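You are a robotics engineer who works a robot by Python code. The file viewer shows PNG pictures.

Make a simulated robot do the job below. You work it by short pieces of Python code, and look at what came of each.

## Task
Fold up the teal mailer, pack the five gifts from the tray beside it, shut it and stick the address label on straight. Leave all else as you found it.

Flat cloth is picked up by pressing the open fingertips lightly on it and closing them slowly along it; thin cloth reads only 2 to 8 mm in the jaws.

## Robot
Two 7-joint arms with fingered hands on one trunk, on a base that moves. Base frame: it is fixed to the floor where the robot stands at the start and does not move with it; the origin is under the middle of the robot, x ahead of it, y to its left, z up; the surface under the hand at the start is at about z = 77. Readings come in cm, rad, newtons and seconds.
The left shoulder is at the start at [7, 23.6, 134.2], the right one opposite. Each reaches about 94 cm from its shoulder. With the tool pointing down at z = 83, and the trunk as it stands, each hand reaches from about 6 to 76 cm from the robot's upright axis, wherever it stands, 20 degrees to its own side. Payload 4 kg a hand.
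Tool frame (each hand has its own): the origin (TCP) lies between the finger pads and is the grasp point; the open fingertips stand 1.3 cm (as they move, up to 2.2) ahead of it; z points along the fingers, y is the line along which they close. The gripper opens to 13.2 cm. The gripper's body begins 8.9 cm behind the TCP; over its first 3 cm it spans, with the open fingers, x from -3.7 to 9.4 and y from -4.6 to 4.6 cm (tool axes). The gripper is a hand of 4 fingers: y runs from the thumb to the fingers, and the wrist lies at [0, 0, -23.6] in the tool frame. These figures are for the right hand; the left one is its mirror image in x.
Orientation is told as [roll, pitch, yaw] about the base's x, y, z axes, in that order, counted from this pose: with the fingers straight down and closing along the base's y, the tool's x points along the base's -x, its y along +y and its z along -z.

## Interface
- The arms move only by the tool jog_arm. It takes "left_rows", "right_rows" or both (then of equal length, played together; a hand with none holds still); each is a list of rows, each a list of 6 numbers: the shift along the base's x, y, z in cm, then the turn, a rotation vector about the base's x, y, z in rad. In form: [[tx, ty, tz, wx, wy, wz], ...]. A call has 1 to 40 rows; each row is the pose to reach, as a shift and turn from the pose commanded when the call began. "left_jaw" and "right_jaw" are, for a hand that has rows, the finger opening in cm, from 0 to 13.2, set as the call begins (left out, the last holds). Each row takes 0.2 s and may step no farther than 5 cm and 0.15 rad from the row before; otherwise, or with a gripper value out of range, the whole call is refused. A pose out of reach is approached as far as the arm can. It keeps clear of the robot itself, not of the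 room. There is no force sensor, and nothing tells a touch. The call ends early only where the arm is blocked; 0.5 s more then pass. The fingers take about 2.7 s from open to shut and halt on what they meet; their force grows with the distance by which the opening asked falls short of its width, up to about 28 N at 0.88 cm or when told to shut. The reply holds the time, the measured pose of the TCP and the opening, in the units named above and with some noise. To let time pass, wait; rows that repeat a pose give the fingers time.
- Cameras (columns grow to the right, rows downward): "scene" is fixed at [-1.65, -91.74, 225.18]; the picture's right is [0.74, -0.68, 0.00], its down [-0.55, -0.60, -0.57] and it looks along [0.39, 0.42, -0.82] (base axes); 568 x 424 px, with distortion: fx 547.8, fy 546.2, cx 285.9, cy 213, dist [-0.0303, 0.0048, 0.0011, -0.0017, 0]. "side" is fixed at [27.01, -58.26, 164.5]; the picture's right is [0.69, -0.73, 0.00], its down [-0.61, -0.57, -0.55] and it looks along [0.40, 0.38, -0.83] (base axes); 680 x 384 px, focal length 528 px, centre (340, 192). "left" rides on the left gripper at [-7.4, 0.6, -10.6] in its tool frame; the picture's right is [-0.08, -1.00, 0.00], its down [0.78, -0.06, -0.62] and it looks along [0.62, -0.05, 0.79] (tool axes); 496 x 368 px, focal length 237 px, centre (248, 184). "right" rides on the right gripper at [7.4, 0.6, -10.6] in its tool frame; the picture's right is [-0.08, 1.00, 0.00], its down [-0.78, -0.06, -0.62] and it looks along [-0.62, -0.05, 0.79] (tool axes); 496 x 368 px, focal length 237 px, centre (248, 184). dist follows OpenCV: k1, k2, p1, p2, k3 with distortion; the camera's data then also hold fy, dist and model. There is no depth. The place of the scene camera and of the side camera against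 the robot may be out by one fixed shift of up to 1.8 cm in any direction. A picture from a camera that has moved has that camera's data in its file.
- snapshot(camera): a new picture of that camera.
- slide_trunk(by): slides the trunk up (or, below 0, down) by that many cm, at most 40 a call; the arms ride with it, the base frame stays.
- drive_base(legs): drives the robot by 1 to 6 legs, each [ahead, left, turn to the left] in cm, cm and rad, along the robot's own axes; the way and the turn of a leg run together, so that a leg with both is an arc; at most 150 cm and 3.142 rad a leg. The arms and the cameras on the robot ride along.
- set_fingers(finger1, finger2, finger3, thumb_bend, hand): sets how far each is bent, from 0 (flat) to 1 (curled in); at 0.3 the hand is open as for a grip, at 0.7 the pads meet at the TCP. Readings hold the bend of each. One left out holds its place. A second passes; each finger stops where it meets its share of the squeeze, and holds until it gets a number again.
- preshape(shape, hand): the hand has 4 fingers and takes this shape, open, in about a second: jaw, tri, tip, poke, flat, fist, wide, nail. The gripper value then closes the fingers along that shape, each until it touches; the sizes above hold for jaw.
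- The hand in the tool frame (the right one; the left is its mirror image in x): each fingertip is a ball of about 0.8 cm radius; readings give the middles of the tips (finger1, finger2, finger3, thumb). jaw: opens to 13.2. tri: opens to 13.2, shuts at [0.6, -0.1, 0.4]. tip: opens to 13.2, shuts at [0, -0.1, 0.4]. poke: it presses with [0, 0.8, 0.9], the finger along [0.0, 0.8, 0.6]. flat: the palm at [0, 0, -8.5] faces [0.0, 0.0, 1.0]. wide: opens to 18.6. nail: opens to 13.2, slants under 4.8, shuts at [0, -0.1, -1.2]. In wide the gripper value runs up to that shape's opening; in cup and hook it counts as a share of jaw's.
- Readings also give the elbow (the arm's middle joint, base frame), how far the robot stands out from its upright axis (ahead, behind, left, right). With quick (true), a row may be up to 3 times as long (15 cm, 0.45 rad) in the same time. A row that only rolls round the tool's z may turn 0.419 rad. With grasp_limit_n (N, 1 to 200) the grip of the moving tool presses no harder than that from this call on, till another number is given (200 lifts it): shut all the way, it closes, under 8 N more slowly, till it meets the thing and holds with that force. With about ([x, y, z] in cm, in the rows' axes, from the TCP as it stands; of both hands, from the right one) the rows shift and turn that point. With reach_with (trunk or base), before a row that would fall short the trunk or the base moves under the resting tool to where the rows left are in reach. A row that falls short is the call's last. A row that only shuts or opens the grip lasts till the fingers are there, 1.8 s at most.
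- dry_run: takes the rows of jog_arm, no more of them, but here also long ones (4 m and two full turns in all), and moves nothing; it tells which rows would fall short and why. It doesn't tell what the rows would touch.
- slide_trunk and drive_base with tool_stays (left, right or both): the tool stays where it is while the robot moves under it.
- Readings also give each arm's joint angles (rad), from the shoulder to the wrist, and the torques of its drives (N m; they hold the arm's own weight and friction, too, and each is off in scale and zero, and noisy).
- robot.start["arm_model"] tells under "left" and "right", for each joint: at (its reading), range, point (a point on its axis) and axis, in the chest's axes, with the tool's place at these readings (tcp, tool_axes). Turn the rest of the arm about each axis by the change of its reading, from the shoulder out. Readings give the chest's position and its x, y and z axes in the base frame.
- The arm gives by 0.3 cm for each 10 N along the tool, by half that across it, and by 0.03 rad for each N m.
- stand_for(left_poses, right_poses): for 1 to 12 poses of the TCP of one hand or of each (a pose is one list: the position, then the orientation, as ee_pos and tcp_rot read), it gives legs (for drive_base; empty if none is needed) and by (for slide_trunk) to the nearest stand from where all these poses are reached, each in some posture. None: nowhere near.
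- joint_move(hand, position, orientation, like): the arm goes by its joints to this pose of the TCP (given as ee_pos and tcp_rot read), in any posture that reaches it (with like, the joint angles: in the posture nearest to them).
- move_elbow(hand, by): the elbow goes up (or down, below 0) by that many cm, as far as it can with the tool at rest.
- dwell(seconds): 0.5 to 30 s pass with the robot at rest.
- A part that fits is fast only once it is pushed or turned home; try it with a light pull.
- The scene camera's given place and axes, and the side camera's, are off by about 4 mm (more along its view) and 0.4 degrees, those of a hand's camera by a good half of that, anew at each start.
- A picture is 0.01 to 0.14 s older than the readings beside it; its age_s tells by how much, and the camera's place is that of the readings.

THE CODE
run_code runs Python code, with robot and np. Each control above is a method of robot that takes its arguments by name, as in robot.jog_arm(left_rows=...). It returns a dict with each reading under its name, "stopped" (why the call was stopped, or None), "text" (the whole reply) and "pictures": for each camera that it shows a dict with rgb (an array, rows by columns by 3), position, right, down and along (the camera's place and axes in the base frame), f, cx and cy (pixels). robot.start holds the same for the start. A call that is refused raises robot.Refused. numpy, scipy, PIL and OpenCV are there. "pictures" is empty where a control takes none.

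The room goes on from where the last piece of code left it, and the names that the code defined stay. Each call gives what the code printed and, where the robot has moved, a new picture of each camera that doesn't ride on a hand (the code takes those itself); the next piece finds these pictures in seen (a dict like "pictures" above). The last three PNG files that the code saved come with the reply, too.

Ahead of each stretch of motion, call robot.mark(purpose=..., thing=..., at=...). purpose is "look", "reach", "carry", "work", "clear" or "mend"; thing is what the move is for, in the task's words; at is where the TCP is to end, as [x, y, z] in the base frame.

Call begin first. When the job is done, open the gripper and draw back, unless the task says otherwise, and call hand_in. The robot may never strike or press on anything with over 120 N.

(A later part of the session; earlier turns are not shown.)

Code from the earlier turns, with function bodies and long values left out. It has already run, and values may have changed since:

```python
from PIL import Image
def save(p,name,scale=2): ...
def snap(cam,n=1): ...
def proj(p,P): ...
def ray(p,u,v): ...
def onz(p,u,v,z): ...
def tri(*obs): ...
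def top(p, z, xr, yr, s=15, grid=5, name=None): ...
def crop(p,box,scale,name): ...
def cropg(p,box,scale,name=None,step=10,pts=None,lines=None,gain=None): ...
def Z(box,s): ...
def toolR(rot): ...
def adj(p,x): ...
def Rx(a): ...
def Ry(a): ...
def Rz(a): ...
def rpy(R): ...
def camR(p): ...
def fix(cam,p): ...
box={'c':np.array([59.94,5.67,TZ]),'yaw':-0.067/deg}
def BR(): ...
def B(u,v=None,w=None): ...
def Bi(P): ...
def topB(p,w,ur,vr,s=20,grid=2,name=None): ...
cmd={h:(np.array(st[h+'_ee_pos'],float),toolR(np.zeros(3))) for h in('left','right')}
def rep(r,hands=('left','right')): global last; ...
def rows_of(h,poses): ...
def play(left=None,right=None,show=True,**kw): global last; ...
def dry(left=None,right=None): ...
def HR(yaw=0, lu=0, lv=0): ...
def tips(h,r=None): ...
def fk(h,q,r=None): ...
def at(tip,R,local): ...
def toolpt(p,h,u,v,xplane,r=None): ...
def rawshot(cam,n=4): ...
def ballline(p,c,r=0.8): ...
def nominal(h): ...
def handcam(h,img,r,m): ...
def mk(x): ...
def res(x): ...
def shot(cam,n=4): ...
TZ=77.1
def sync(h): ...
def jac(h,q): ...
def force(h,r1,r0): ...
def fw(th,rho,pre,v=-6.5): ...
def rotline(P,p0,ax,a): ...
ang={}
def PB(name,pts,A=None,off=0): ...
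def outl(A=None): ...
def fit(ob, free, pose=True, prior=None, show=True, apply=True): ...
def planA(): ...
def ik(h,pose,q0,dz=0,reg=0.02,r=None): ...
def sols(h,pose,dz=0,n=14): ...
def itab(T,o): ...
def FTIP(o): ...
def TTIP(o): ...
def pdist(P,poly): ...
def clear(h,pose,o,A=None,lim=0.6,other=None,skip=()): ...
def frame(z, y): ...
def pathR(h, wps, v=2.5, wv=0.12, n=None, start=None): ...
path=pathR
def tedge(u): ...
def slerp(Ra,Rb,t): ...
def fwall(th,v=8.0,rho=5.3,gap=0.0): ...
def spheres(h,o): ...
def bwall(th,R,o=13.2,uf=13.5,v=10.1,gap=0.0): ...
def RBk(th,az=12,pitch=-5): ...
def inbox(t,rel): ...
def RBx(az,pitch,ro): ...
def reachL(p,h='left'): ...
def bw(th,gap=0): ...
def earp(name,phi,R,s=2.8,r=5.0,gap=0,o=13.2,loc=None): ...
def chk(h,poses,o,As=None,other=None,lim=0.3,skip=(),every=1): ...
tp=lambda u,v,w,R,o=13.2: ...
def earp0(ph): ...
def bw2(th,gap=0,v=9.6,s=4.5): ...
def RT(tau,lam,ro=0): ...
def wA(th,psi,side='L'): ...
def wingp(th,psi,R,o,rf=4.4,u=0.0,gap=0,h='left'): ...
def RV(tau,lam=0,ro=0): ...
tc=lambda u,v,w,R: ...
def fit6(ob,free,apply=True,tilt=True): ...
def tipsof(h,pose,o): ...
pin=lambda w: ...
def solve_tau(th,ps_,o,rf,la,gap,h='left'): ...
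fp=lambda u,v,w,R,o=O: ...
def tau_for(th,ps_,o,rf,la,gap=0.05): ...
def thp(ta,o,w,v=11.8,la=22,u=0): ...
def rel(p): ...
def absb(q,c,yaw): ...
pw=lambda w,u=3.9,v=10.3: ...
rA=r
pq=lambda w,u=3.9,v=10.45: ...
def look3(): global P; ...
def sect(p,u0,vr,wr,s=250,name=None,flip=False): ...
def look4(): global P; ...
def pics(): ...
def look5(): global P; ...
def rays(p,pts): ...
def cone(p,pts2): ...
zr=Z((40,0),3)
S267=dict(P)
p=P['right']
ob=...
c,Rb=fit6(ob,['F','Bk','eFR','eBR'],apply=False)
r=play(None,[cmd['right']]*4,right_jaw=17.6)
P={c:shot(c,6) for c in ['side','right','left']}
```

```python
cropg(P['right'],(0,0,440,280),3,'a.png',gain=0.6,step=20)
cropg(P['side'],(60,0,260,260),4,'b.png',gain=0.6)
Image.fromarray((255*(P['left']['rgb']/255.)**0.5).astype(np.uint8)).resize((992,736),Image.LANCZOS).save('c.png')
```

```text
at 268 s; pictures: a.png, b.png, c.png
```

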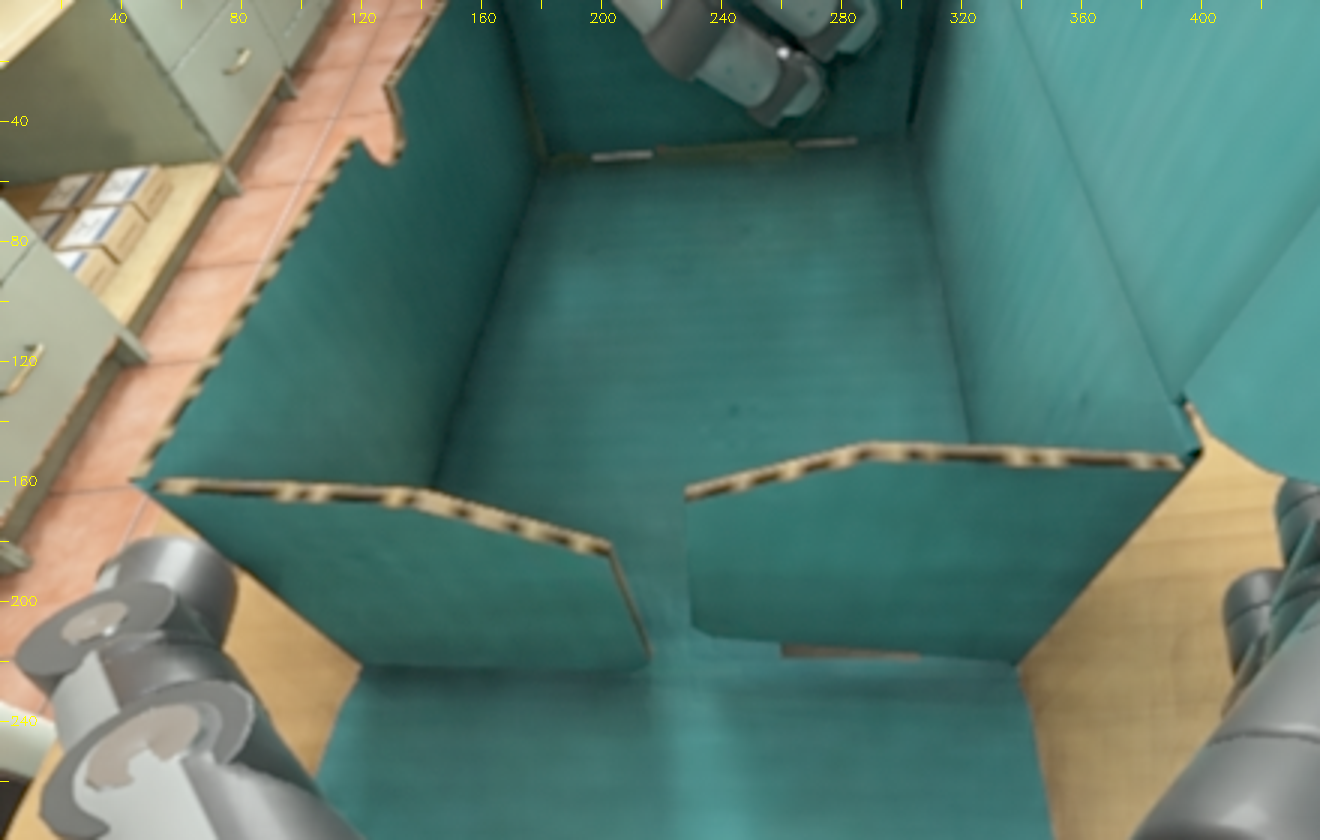

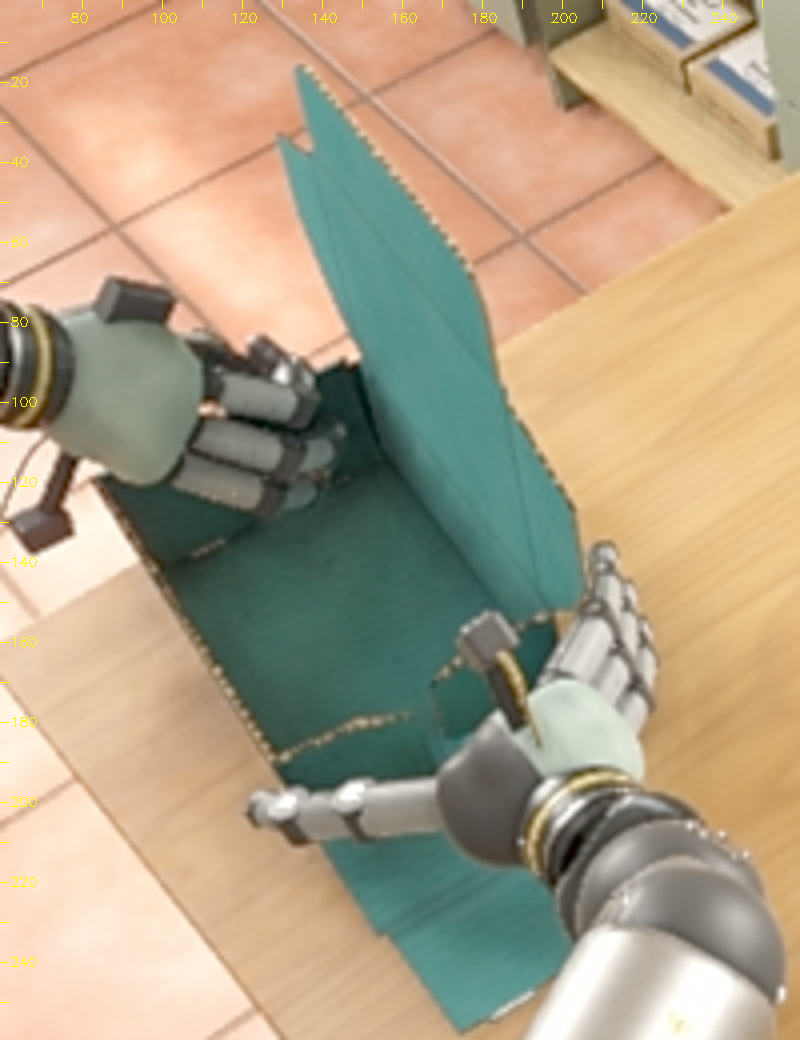

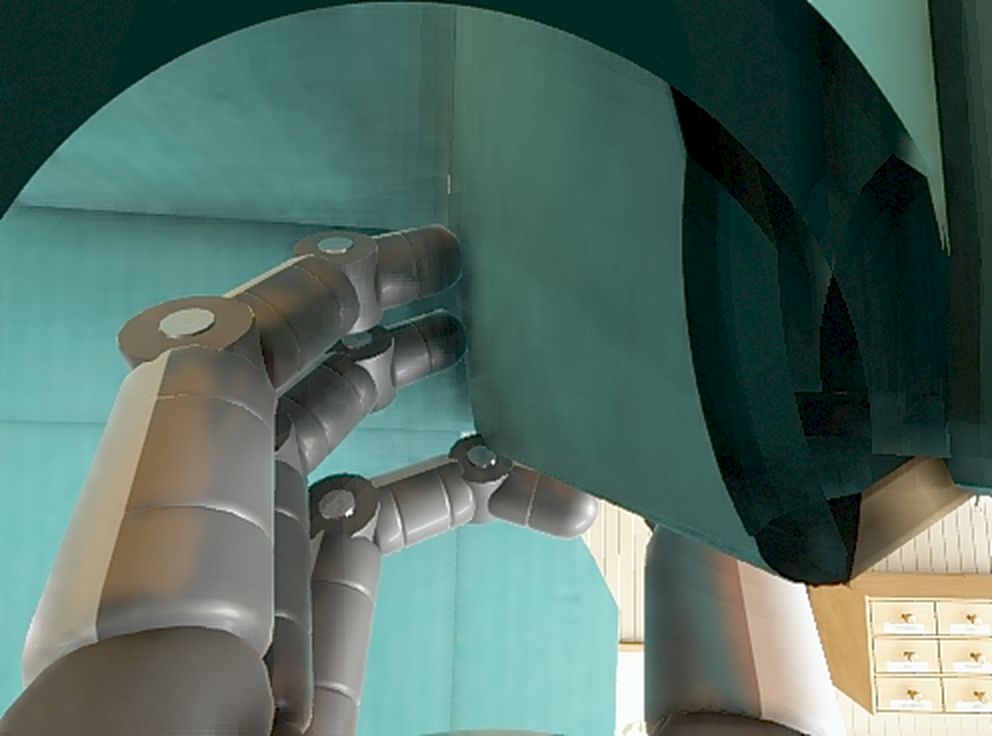

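```python
S268=dict(P); p=P['left']
n,d=cone(p,[(2,217),(80,130),(200,48),(400,2),(560,30),(672,87),(760,168),(830,268)]); print('inner face',n,d)
print('inner wall end',rays(p,np.array([(688,155),(730,195),(776,250),(860,497),(850,575)])/2)@n)
p=P['right']; zr=Z((0,0),3)
ob=[(p,zr(138,481),'F',[(-13.5,-10.5)]),(p,zr(364,664),'F',[(-7.1,-10.55)]),(p,zr(1017,660),'Bk',[(7.1,-10.55)]),(p,zr(1198,452),'Bk',[(13.45,-10.5)]),
(p,zr(610,548),'eFR',[(-11.65,-16.95)]),(p,zr(650,655),'eFR',[(-7.7,-16.95)]),(p,zr(687,493),'eBR',[(11.65,-16.95)]),(p,zr(694,624),'eBR',[(7.7,-16.95)]),
(p,zr(420,496),'eFR',[(-13.05,-14.5)]),(p,zr(865,452),'eBR',[(13.05,-14.5)]),(p,zr(356,141),'F',[(-13.5,-1.1)]),(p,zr(388,88),'F',[(-13.5,1.1)]),
(p,zr(490,310),'floor',[(-6.82,10.2),(-6.82,-10)]),(p,zr(437,475),'floor',[(-6.82,10.2),(-6.82,-10)]),(p,zr(969,435),'floor',[(6.82,10.2),(6.82,-10)]),(p,zr(935,260),'floor',[(6.82,10.2),(6.82,-10)]),
(p,zr(1120,262),'Bk',[(13.45,10),(13.45,-10)]),(p,zr(1035,55),'Bk',[(13.45,10),(13.45,-10)]),(p,zr(622,157),'iL',[(-3.7,24.4)]),(p,zr(826,143),'iL',[(3.7,24.4)])]
c,Rb=fit6(ob,['F','Bk','eFR','eBR'],apply=False); print(Bi(c))
print(np.round((tips('right')-c)@Rb,2)); print(np.round((tips('left')-c)@Rb,2))
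cropg(S268['left'],(300,20,496,320),4,'a.png',gain=0.4,step=20);
```

```text
inner face [ 0.998 -0.06   0.009] 0.7158499773356379
inner wall end [0.76  0.758 0.752 0.727 0.726]
c [48.14 15.34 77.06] yaw -9.72 roll,pitch [-0.1 -1.1] {'F': 92.1, 'Bk': 82.8, 'eFR': 89.9, 'eBR': 91.4} res [ 0.2  0.5  0.1  1.5 -0.6  1.5 -1.1 -0.5 -0.7  0.2  0.  -0.3 -0.1  1.9  0.1 -0.5  0.  -0.1  2.2 -2.1  0.3 -1.3  0.1 -0.2  0.8  0.  -0.6  0.   0.2  0.   1.   0.  -0.4  0.   0.   0.  -1.   0.5  0.4 -0.3]
[-1.068  0.224 -0.043]
[[ 11.37  -8.46   5.81]
 [ 11.26  -9.29   3.53]
 [ 11.32  -9.93   1.38]
 [ -8.02 -10.74   4.07]]
[[ 2.89  9.17  2.67]
 [ 4.51  9.36  4.35]
 [ 3.73 12.48  8.4 ]
 [ 4.5  12.11  4.33]]
at 268 s; pictures: a.png
```

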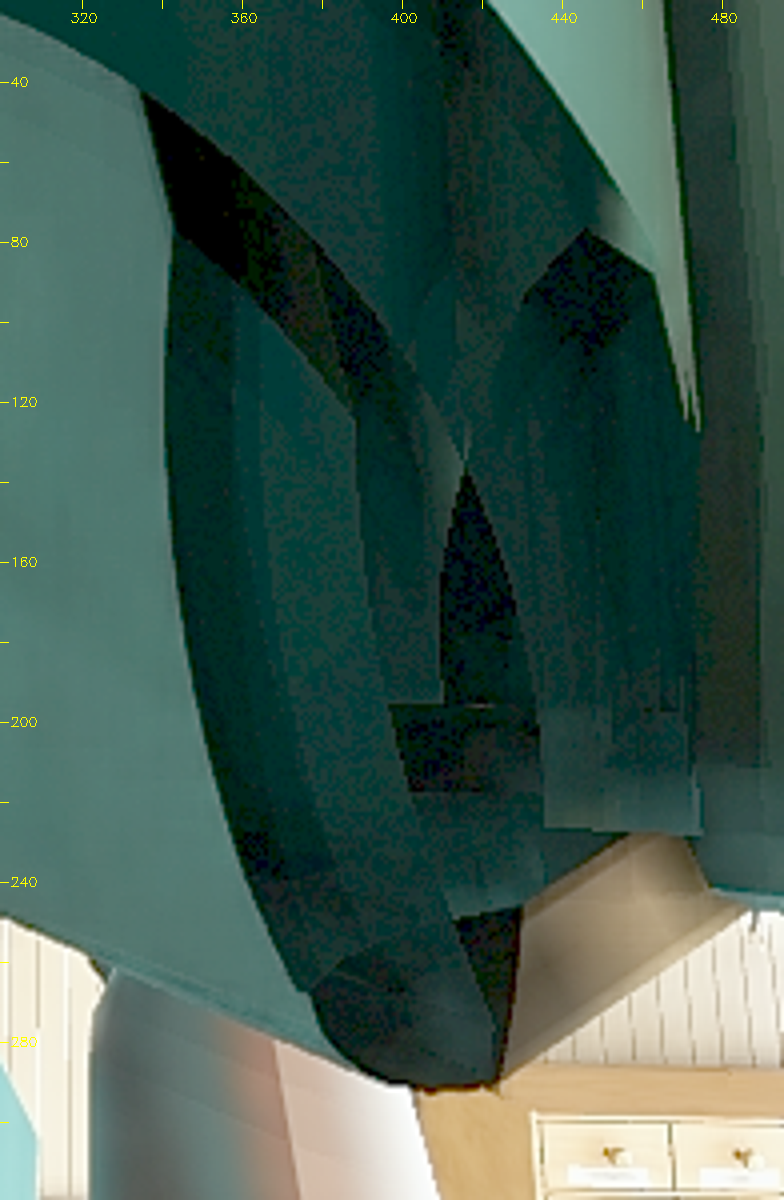

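```python
box['c']=np.array([48.2,15.35,TZ]); box['yaw']=-9.3
pR=tc(0.1,-8.9,3.7,RV(19))
psR=path('right',[pR],v=0.5,wv=0.03); r=dry(None,psR)
robot.mark(purpose='work',thing='left inner wall of the teal mailer',at=list(map(float,pR[0])))
r=play(None,psR,show=False)
r=play(None,[pR]*6,right_jaw=13.4,grasp_limit_n=22)
print(np.round(Bi(tips('right')),2))
r=robot.set_fingers(thumb_bend=0.6,hand='left'); last=r
Rq=RT(92,45); pq=lambda w,u=4.1,v=10.55:(B([u,v,w]),Rq)
r=play(path('left',[pq(4.6)],n=3),grasp_limit_n=18,show=False)
r=robot.set_fingers(finger1=0.78,finger2=0.78,hand='left'); rep(r)
print(r['left_bend'],r['left_fingertips']); print(np.round(Bi(tips('left')),2)); print('F',force('left',r,rA).round(1))
look5()
```

```text
every row is in reach
right fingertips at the last pose, as now bent (base frame): [[56.3, 4.9, 83.2], [56.2, 4.2, 81.0], [56.0, 3.6, 78.8], [37.0, 7.0, 81.2]]
right pos [46.77  6.4  80.84] err [-0.09 -0.15  0.04] roterr [0.006 0.002 0.016] w 13.31 box [ 0.04 -9.06  3.74]
   q [0.429, 0.935, -0.949, 1.696, -0.586, 0.475, 2.101] tau [13.0, 5.66, 10.15, 4.34, 1.91, 0.09, 0.03]
['clock: 271.6', "right joints allow a turn about the tool's z of: [1.222, -5.585]"]
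[[ 7.58 -7.75  5.75]
 [ 7.22 -8.34  3.54]
 [ 7.15 -9.08  1.28]
 [-8.33 -9.32  3.86]]
left pos [53.99 25.12 81.81] err [0.04 0.02 0.11] roterr [-0.005  0.006 -0.   ] w 3.07 box [ 4.14 10.58  4.71]
   q [1.559, 0.524, -2.201, 2.084, -0.674, -1.052, 1.077] tau [18.2, 1.06, 7.81, -0.06, 0.15, -0.71, 0.16]
right pos [46.9   6.53 80.7 ] err [ 0.04 -0.02 -0.1 ] roterr [ 0.006 -0.001  0.006] w 12.97 box [ 0.14 -8.91  3.6 ]
   q [0.424, 0.934, -0.946, 1.702, -0.578, 0.463, 2.105] tau [11.62, 8.61, 9.32, 3.97, 1.14, 0.25, 0.03]
['clock: 275.7']
[0.71, 0.76, 0.93, 0.61] [[-2.33, 1.06, -0.09], [-0.01, -0.14, -0.43], [2.33, -2.01, -3.13], [0.05, -2.92, 0.7]]
[[ 2.42  9.56  3.1 ]
 [ 3.83 10.71  5.01]
 [ 3.59 12.47  8.63]
 [ 4.66 13.51  4.33]]
F [-1.4  1.7  0.8]
at 276 s; pictures: scene, side, a.png, b.png, c.png
```

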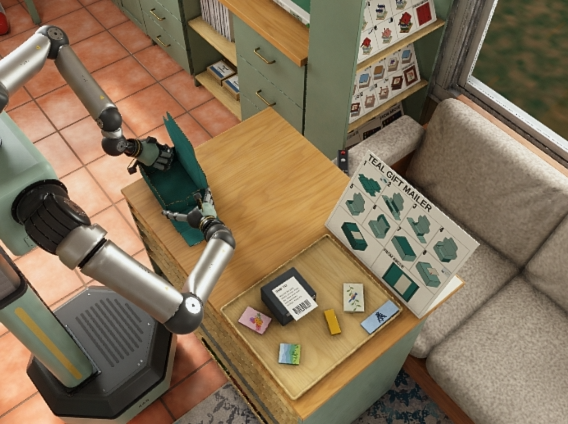

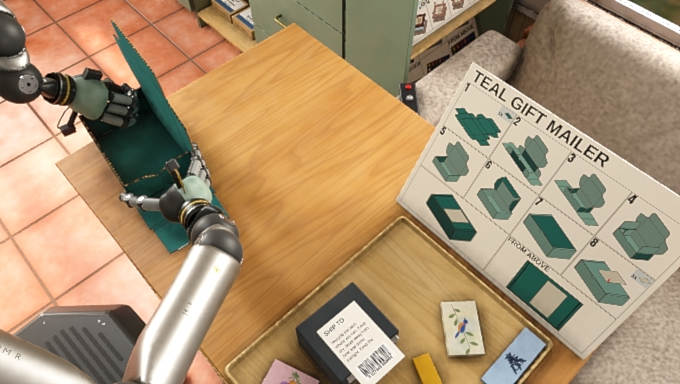

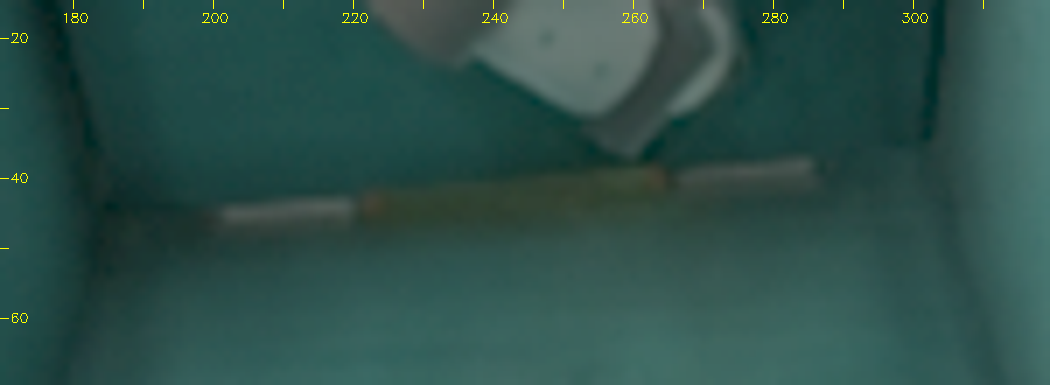

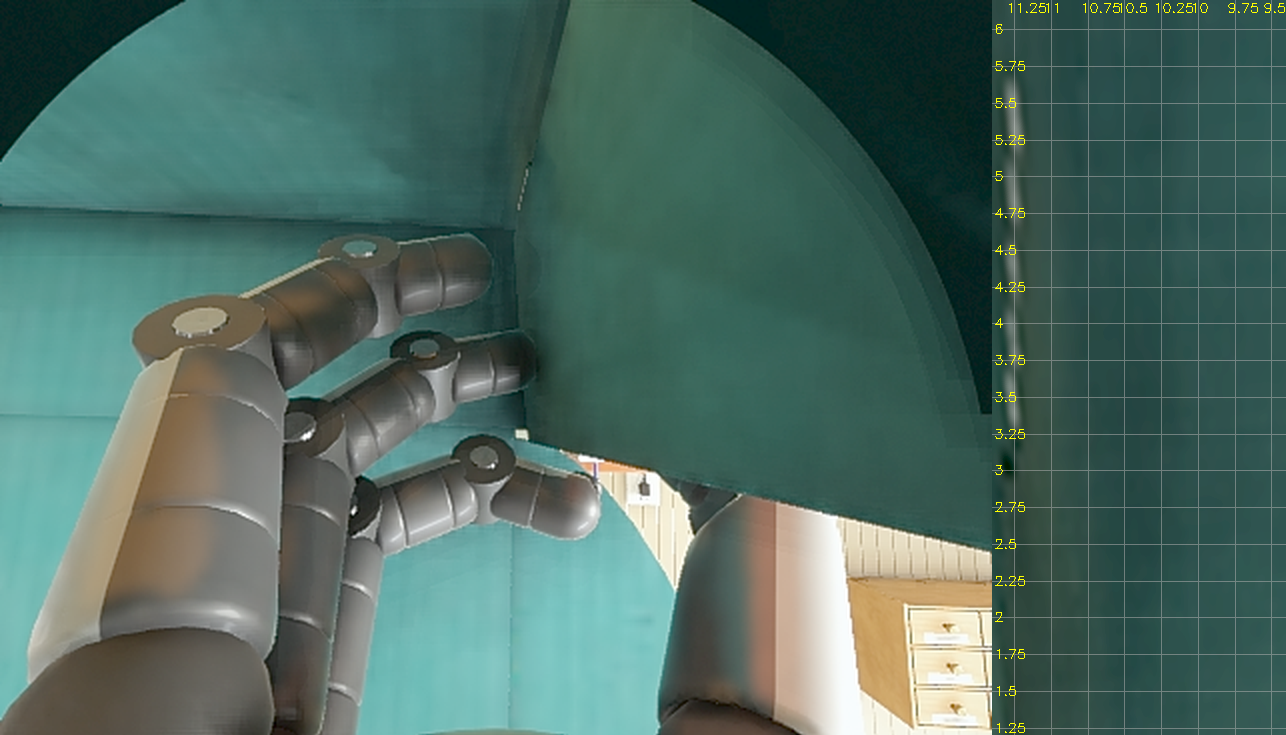

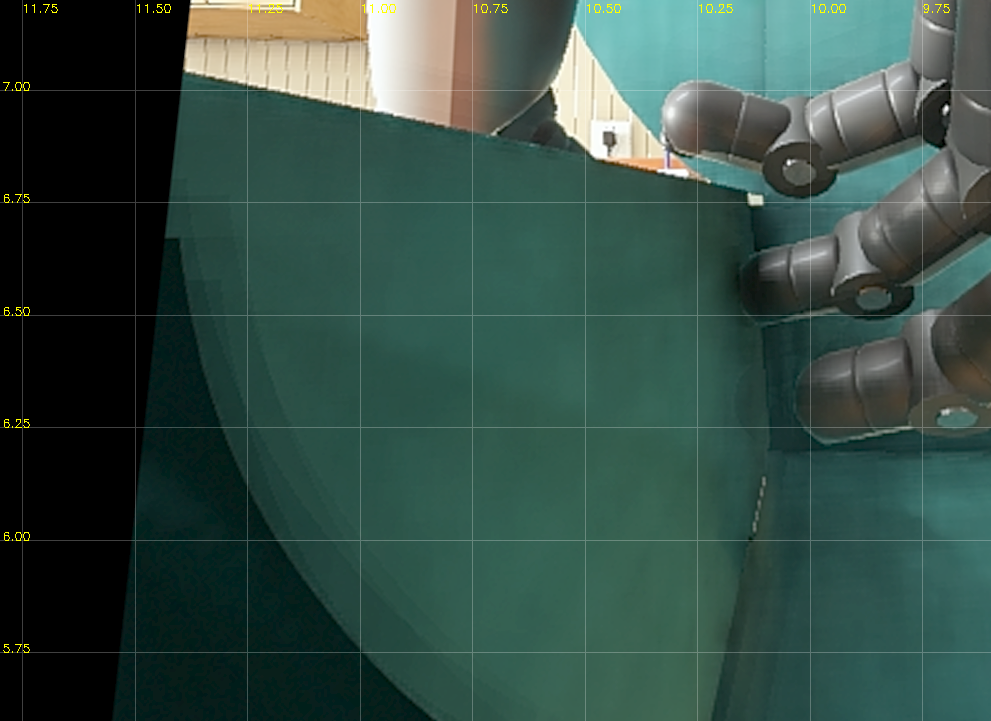

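```python
S276=dict(P); ps=shot('side',6)
A=dict(ang,sL=65,iL=110,F=92,Bk=92,oL=89,lid=0)
cropg(P['right'],(0,0,496,280),2,'a.png',gain=0.6,step=20,lines=outl(A))
cropg(ps,(60,0,260,260),4,'b.png',gain=0.6,lines=outl(A))
print(np.round(Bi(tips('right')),2),last['right_bend'],[round(float(tedge(u)),2) for u in(-7,0,7)])
```

```text
[[ 7.7  -7.77  5.74]
 [ 7.44 -8.36  3.47]
 [ 7.35 -9.13  1.31]
 [-8.17 -9.    3.59]] [0.29, 0.31, 0.31, 0.3] [11.71, 12.37, 13.04]
at 276 s; pictures: a.png, b.png
```

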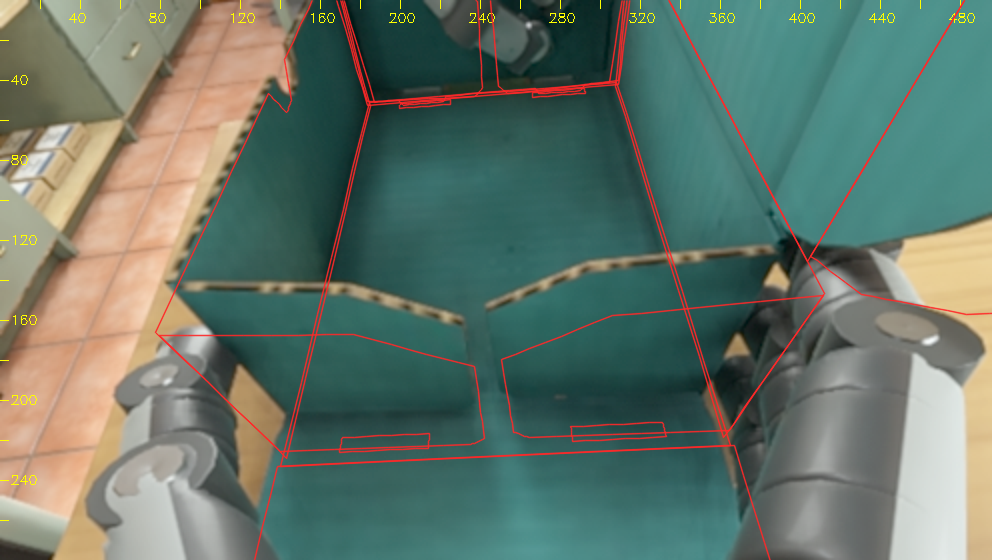

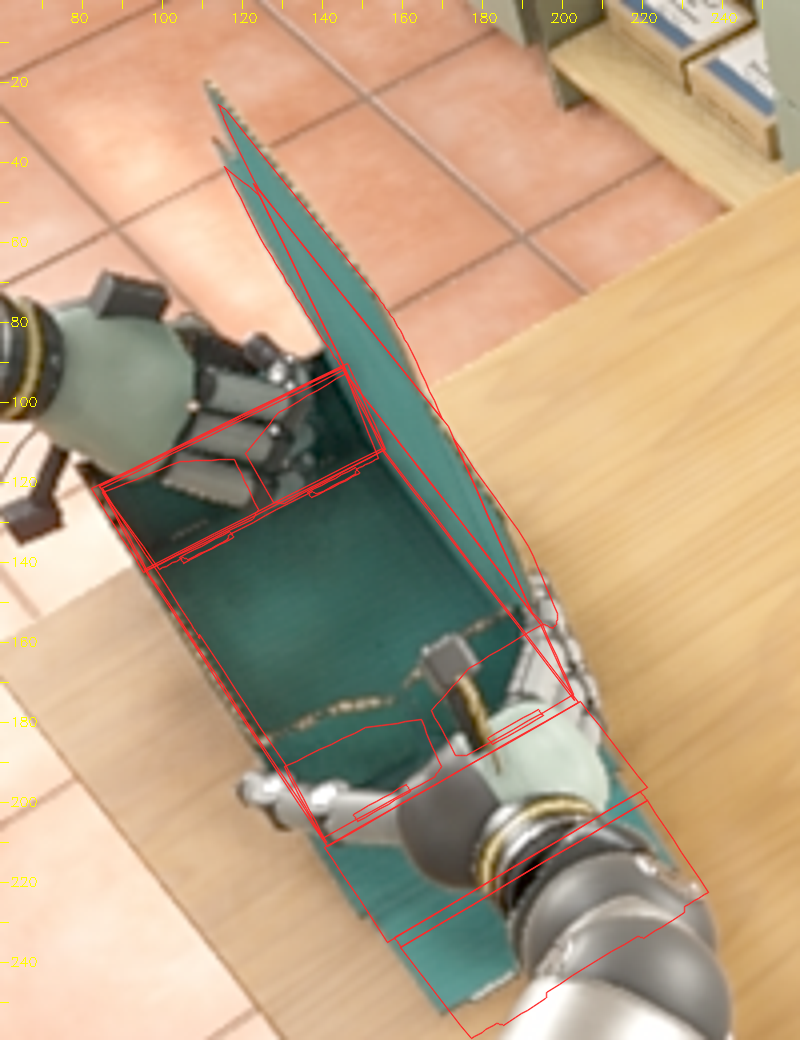

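```python
robot.mark(purpose='mend',thing='teal mailer, back into the left pinch',at=list(map(float,cmd['left'][0])))
r=play(None,[cmd['right']],right_jaw=14.4,grasp_limit_n=3,show=False)
r=play(path('left',[pq(4.55,v=10.7)],n=1),grasp_limit_n=26,show=False)
r=robot.set_fingers(finger1=0.69,finger2=0.69,hand='left'); last=r
r=robot.set_fingers(thumb_bend=0.70,hand='left'); last=r; print(r['left_fingertips'])
r=robot.set_fingers(finger1=0.76,finger2=0.76,thumb_bend=0.72,hand='left'); rep(r)
print(r['left_bend'],r['left_fingertips']); print(np.round(Bi(tips('left')),2)); print(np.round(Bi(tips('right')),2)); print('F',force('left',r,rA).round(1))
look5()
A=dict(ang,sL=65,iL=115,F=92,Bk=90,oL=90,lid=0)
cropg(P['right'],(0,0,496,280),2,'a.png',gain=0.6,step=20,lines=outl(A));
```

```text
[[-2.29, 1.19, 0.65], [0.06, 0.92, 0.43], [2.33, -2.01, -3.13], [0.06, -1.81, 0.74]]
left pos [54.27 25.22 81.63] err [ 0.29 -0.03 -0.02] roterr [-0.008  0.004  0.007] w 1.52 box [ 4.4  10.72  4.53]
   q [1.562, 0.529, -2.208, 2.079, -0.658, -1.049, 1.066] tau [16.24, -1.14, 7.96, 2.74, 0.99, 0.34, -0.08]
right pos [46.62  6.34 80.7 ] err [-0.24 -0.21 -0.1 ] roterr [0.002 0.003 0.016] w 14.8 box [-0.1  -9.15  3.6 ]
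   q [0.428, 0.935, -0.951, 1.698, -0.588, 0.473, 2.101] tau [14.74, 5.38, 10.98, 3.94, 2.31, 0.24, 0.05]
['clock: 281.9']
[0.72, 0.72, 0.93, 0.68] [[-2.27, 0.53, 0.28], [0.03, 0.47, 0.16], [2.33, -2.01, -3.13], [-0.01, -1.43, 0.41]]
[[ 2.99 10.23  2.72]
 [ 4.53 10.25  4.43]
 [ 3.83 12.63  8.44]
 [ 4.67 12.16  4.27]]
[[ 7.77 -8.05  5.69]
 [ 7.85 -8.78  3.54]
 [ 7.72 -9.48  1.36]
 [-8.69 -9.61  3.71]]
F [2.1 6.3 1.7]
at 282 s; pictures: scene, side, b.png, c.png, a.png
```

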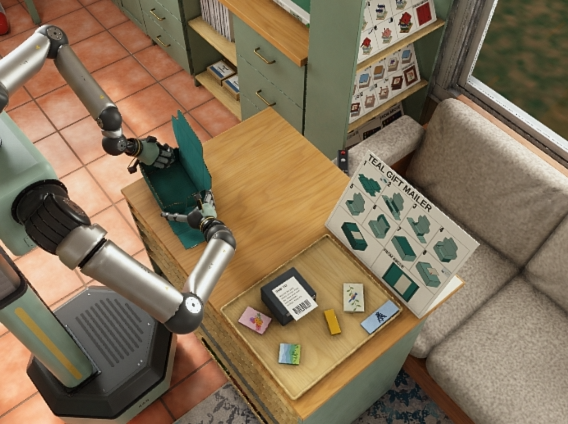

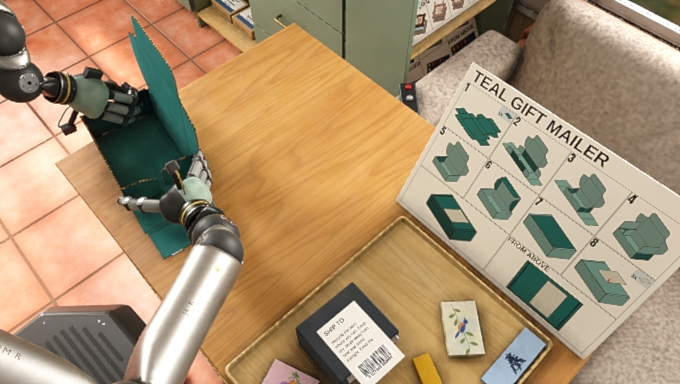

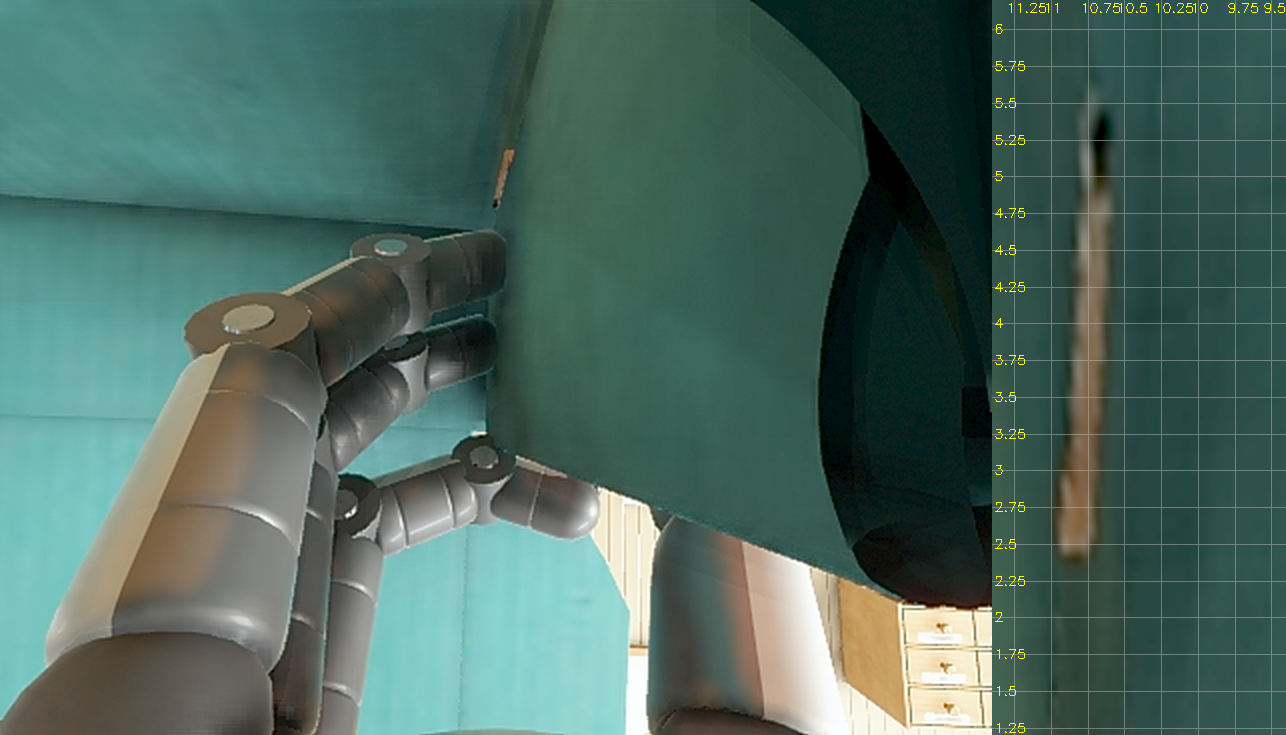

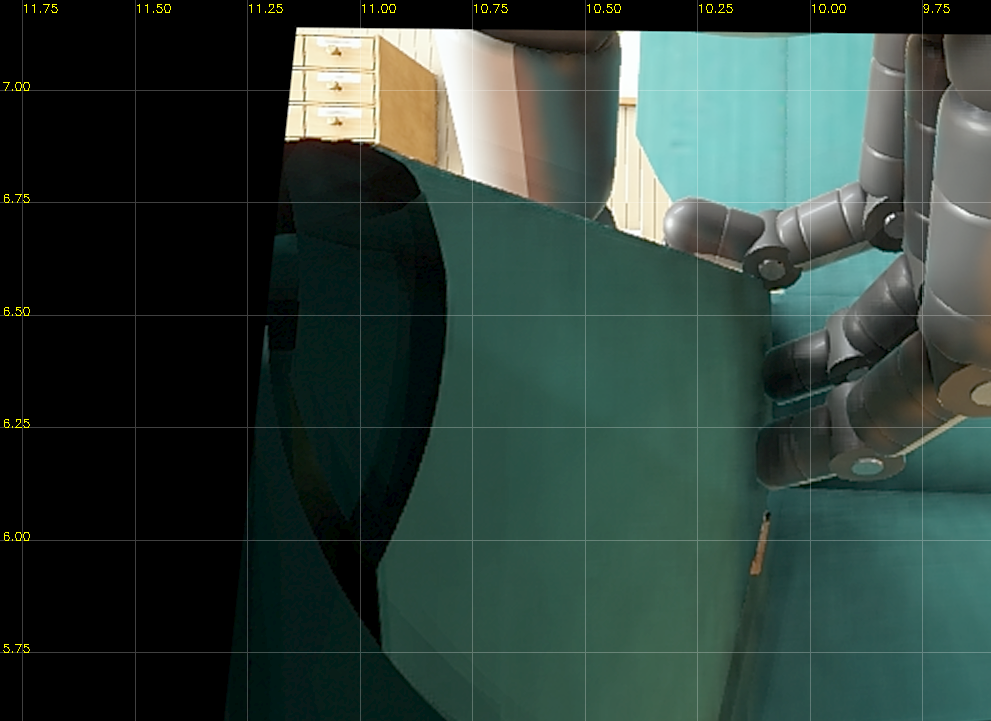

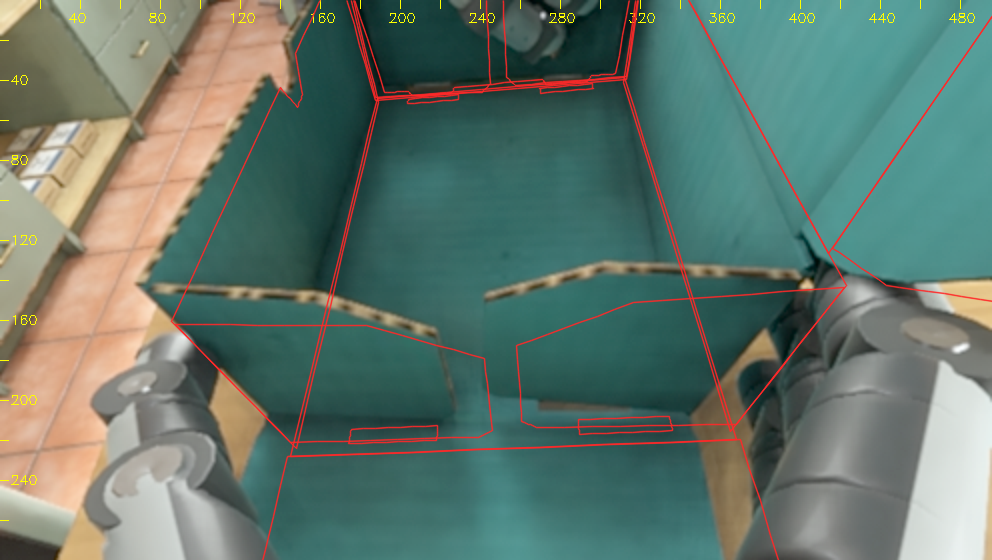

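```python
p=P['right']; zr=Z((0,0),2)
ob=[(p,zr(141,285),'F',[(-13.5,-10.5)]),(p,zr(269,414),'F',[(-7.1,-10.55)]),(p,zr(690,414),'Bk',[(7.1,-10.55)]),(p,zr(820,270),'Bk',[(13.45,-10.5)]),
(p,zr(436,333),'eFR',[(-11.65,-16.95)]),(p,zr(455,408),'eFR',[(-7.7,-16.95)]),(p,zr(486,297),'eBR',[(11.65,-16.95)]),
(p,zr(326,297),'eFR',[(-13.05,-14.5)]),(p,zr(603,266),'eBR',[(13.05,-14.5)]),(p,zr(267,77),'F',[(-13.5,-1.1)]),(p,zr(288,42),'F',[(-13.5,1.1)]),
(p,zr(319,285),'floor',[(-6.82,10.2),(-6.82,-10)]),(p,zr(657,258),'floor',[(6.82,10.2),(6.82,-10)]),(p,zr(433,86),'iL',[(-3.7,24.4)]),(p,zr(563,77),'iL',[(3.7,24.4)])]
ang.update(sL=60,iL=120,oL=90)
c,Rb=fit6(ob,['F','Bk','eFR','eBR'],apply=False,tilt=False); print(Bi(c))
print(np.round((tips('right')-c)@Rb,2)); print(np.round((tips('left')-c)@Rb,2))
```

```text
c [47.7  16.23 77.1 ] yaw -12.12 roll,pitch [-0. -0.] {'F': 92.1, 'Bk': 84.4, 'eFR': 90.2, 'eBR': 93.7} res [ 0.2 -0.3 -0.3  1.9  0.5  2.2 -5.6  0.6  1.5  0.2  0.6  0.2  1.1  0.6 -1.6 -0.7  1.2 -0.7  0.8 -2.8 -0.4 -0.9 -2.1  0.  -0.3  0.  -1.2 -2.   0.3 -1.4]
[-0.633  0.791 -0.004]
[[  8.83  -8.41   5.7 ]
 [  8.95  -9.14   3.55]
 [  8.84  -9.84   1.36]
 [ -7.53 -10.79   3.71]]
[[ 3.15  9.6   2.72]
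 [ 4.69  9.71  4.43]
 [ 3.87 12.04  8.45]
 [ 4.73 11.62  4.27]]
at 282 s; pictures: none, as the robot has not moved
```

```python
pL0=cmd['left']; box['yaw']=-12.0; box['c']=np.array([47.7,16.23,TZ]); sh=BR()@np.array([0,-2.0,0]); box['c']=box['c']+sh
pL=(pL0[0]+sh,pL0[1]); pR=tc(0.15,-8.7,3.7,RV(19))
psR=path('right',[pR],n=5); psR=psR+[pR]*4; psL=[pL0]*3+path('left',[pL],n=6)
r=dry(psL,psR)
if 'every row' in r['text']:
    robot.mark(purpose='carry',thing='teal mailer, back from the table edge',at=list(map(float,pL[0])))
    r=play(psL,psR,right_jaw=16.2,show=False)
    r=play(None,[pR]*8,right_jaw=13.2,grasp_limit_n=26); rep(r,['left'])
    print(np.round(Bi(tips('left')),2)); print(np.round(Bi(tips('right')),2)); print('F',force('left',r,rA).round(1))
    look5()
    A=dict(ang,sL=65,iL=115,F=92,Bk=92,oL=90,lid=0)
    cropg(P['right'],(0,0,496,280),2,'a.png',gain=0.6,step=20,lines=outl(A));
```

```text
every row is in reach
left fingertips at the last pose, as now bent (base frame): [[52.0, 23.1, 79.9], [53.6, 22.8, 81.6], [53.3, 25.3, 85.6], [54.1, 24.7, 81.4]]
right fingertips at the last pose, as now bent (base frame): [[53.5, 5.0, 82.9], [53.5, 4.3, 80.7], [53.2, 3.7, 78.5], [37.1, 7.2, 80.9]]
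right pos [45.57  5.77 80.74] err [-0.05  0.04 -0.06] roterr [0.003 0.005 0.005] w 13.18 box [ 0.09 -8.67  3.64]
   q [0.346, 0.979, -0.915, 1.77, -0.51, 0.429, 2.133] tau [11.21, 8.26, 9.02, 3.92, 1.24, 0.41, -0.03]
['clock: 287.4', "right joints allow a turn about the tool's z of: [1.047, -5.411]"]
left pos [53.6  23.37 81.72] err [0.04 0.08 0.07] roterr [-0.01   0.005 -0.003] w 1.37 box [ 4.29 10.21  4.62]
   q [1.517, 0.485, -2.14, 2.066, -0.764, -1.068, 1.138] tau [18.75, 0.91, 7.68, 0.42, 0.27, -0.58, 0.04]
['clock: 287.4', "right joints allow a turn about the tool's z of: [1.047, -5.411]"]
[[ 2.64  9.96  2.97]
 [ 4.33  9.62  4.49]
 [ 3.65 12.1   8.53]
 [ 4.57 11.73  4.29]]
[[ 7.49 -7.32  5.58]
 [ 7.48 -8.15  3.41]
 [ 7.37 -8.83  1.22]
 [-7.53 -8.44  3.52]]
F [-0.5  2.   0.1]
at 287 s; pictures: scene, side, b.png, c.png, a.png
```

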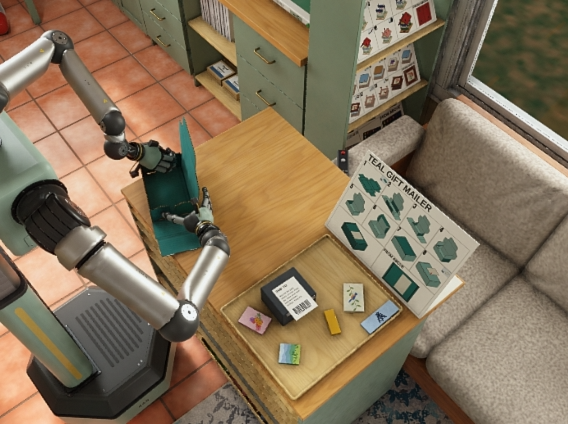

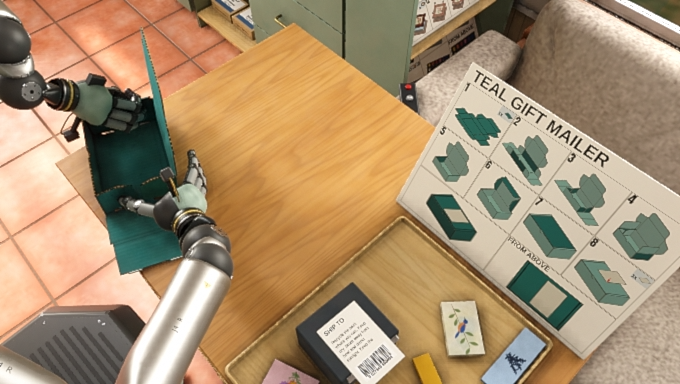

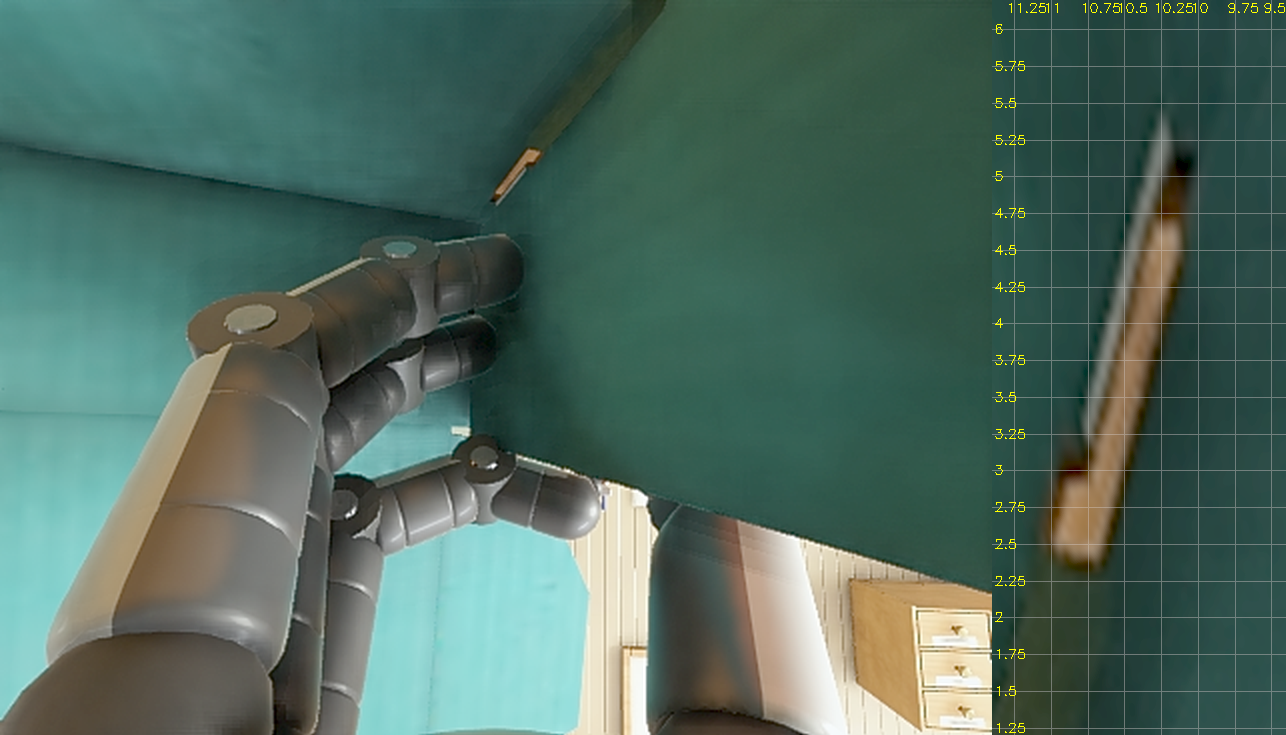

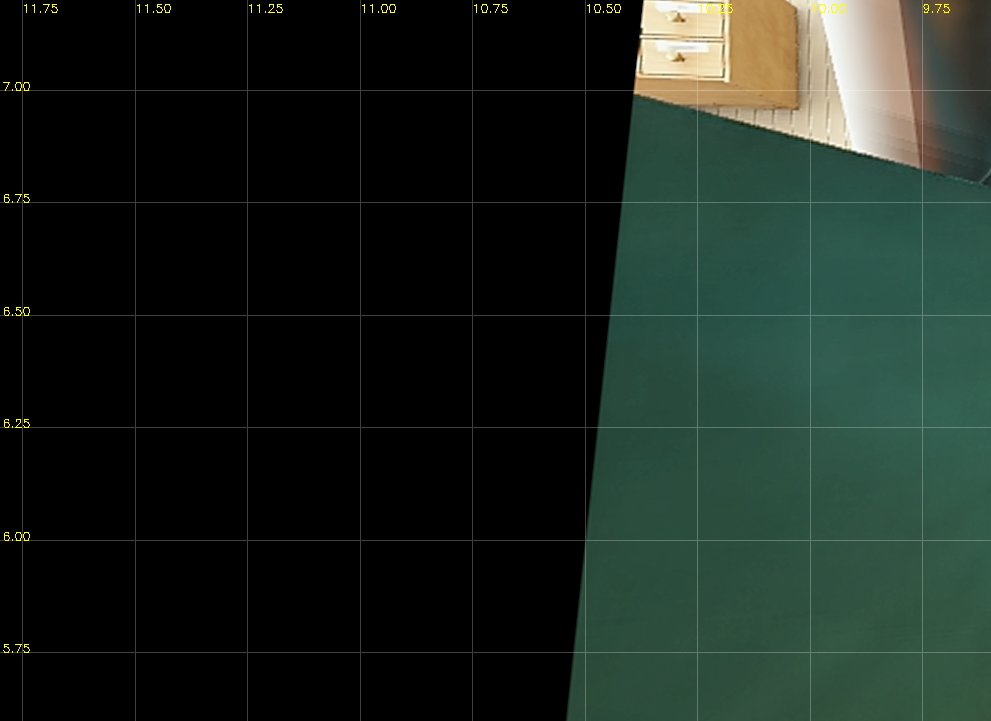

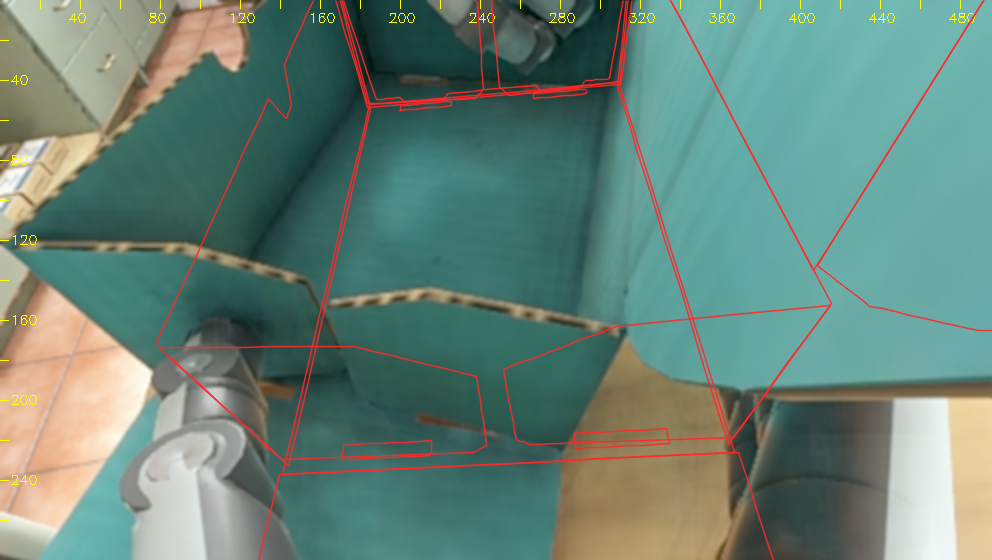

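```python
S287=dict(P); ps=shot('side',6); print(last['left_bend'],last['left_fingertips'])
cropg(P['right'],(0,0,400,280),3,'a.png',gain=0.7,step=20)
cropg(ps,(60,20,240,290),4,'b.png',gain=0.7);
```

```text
[0.74, 0.72, 0.93, 0.68] [[-2.34, 0.22, 0.0], [-0.07, 0.59, 0.09], [2.33, -2.01, -3.13], [-0.01, -1.5, 0.5]]
at 287 s; pictures: a.png, b.png
```

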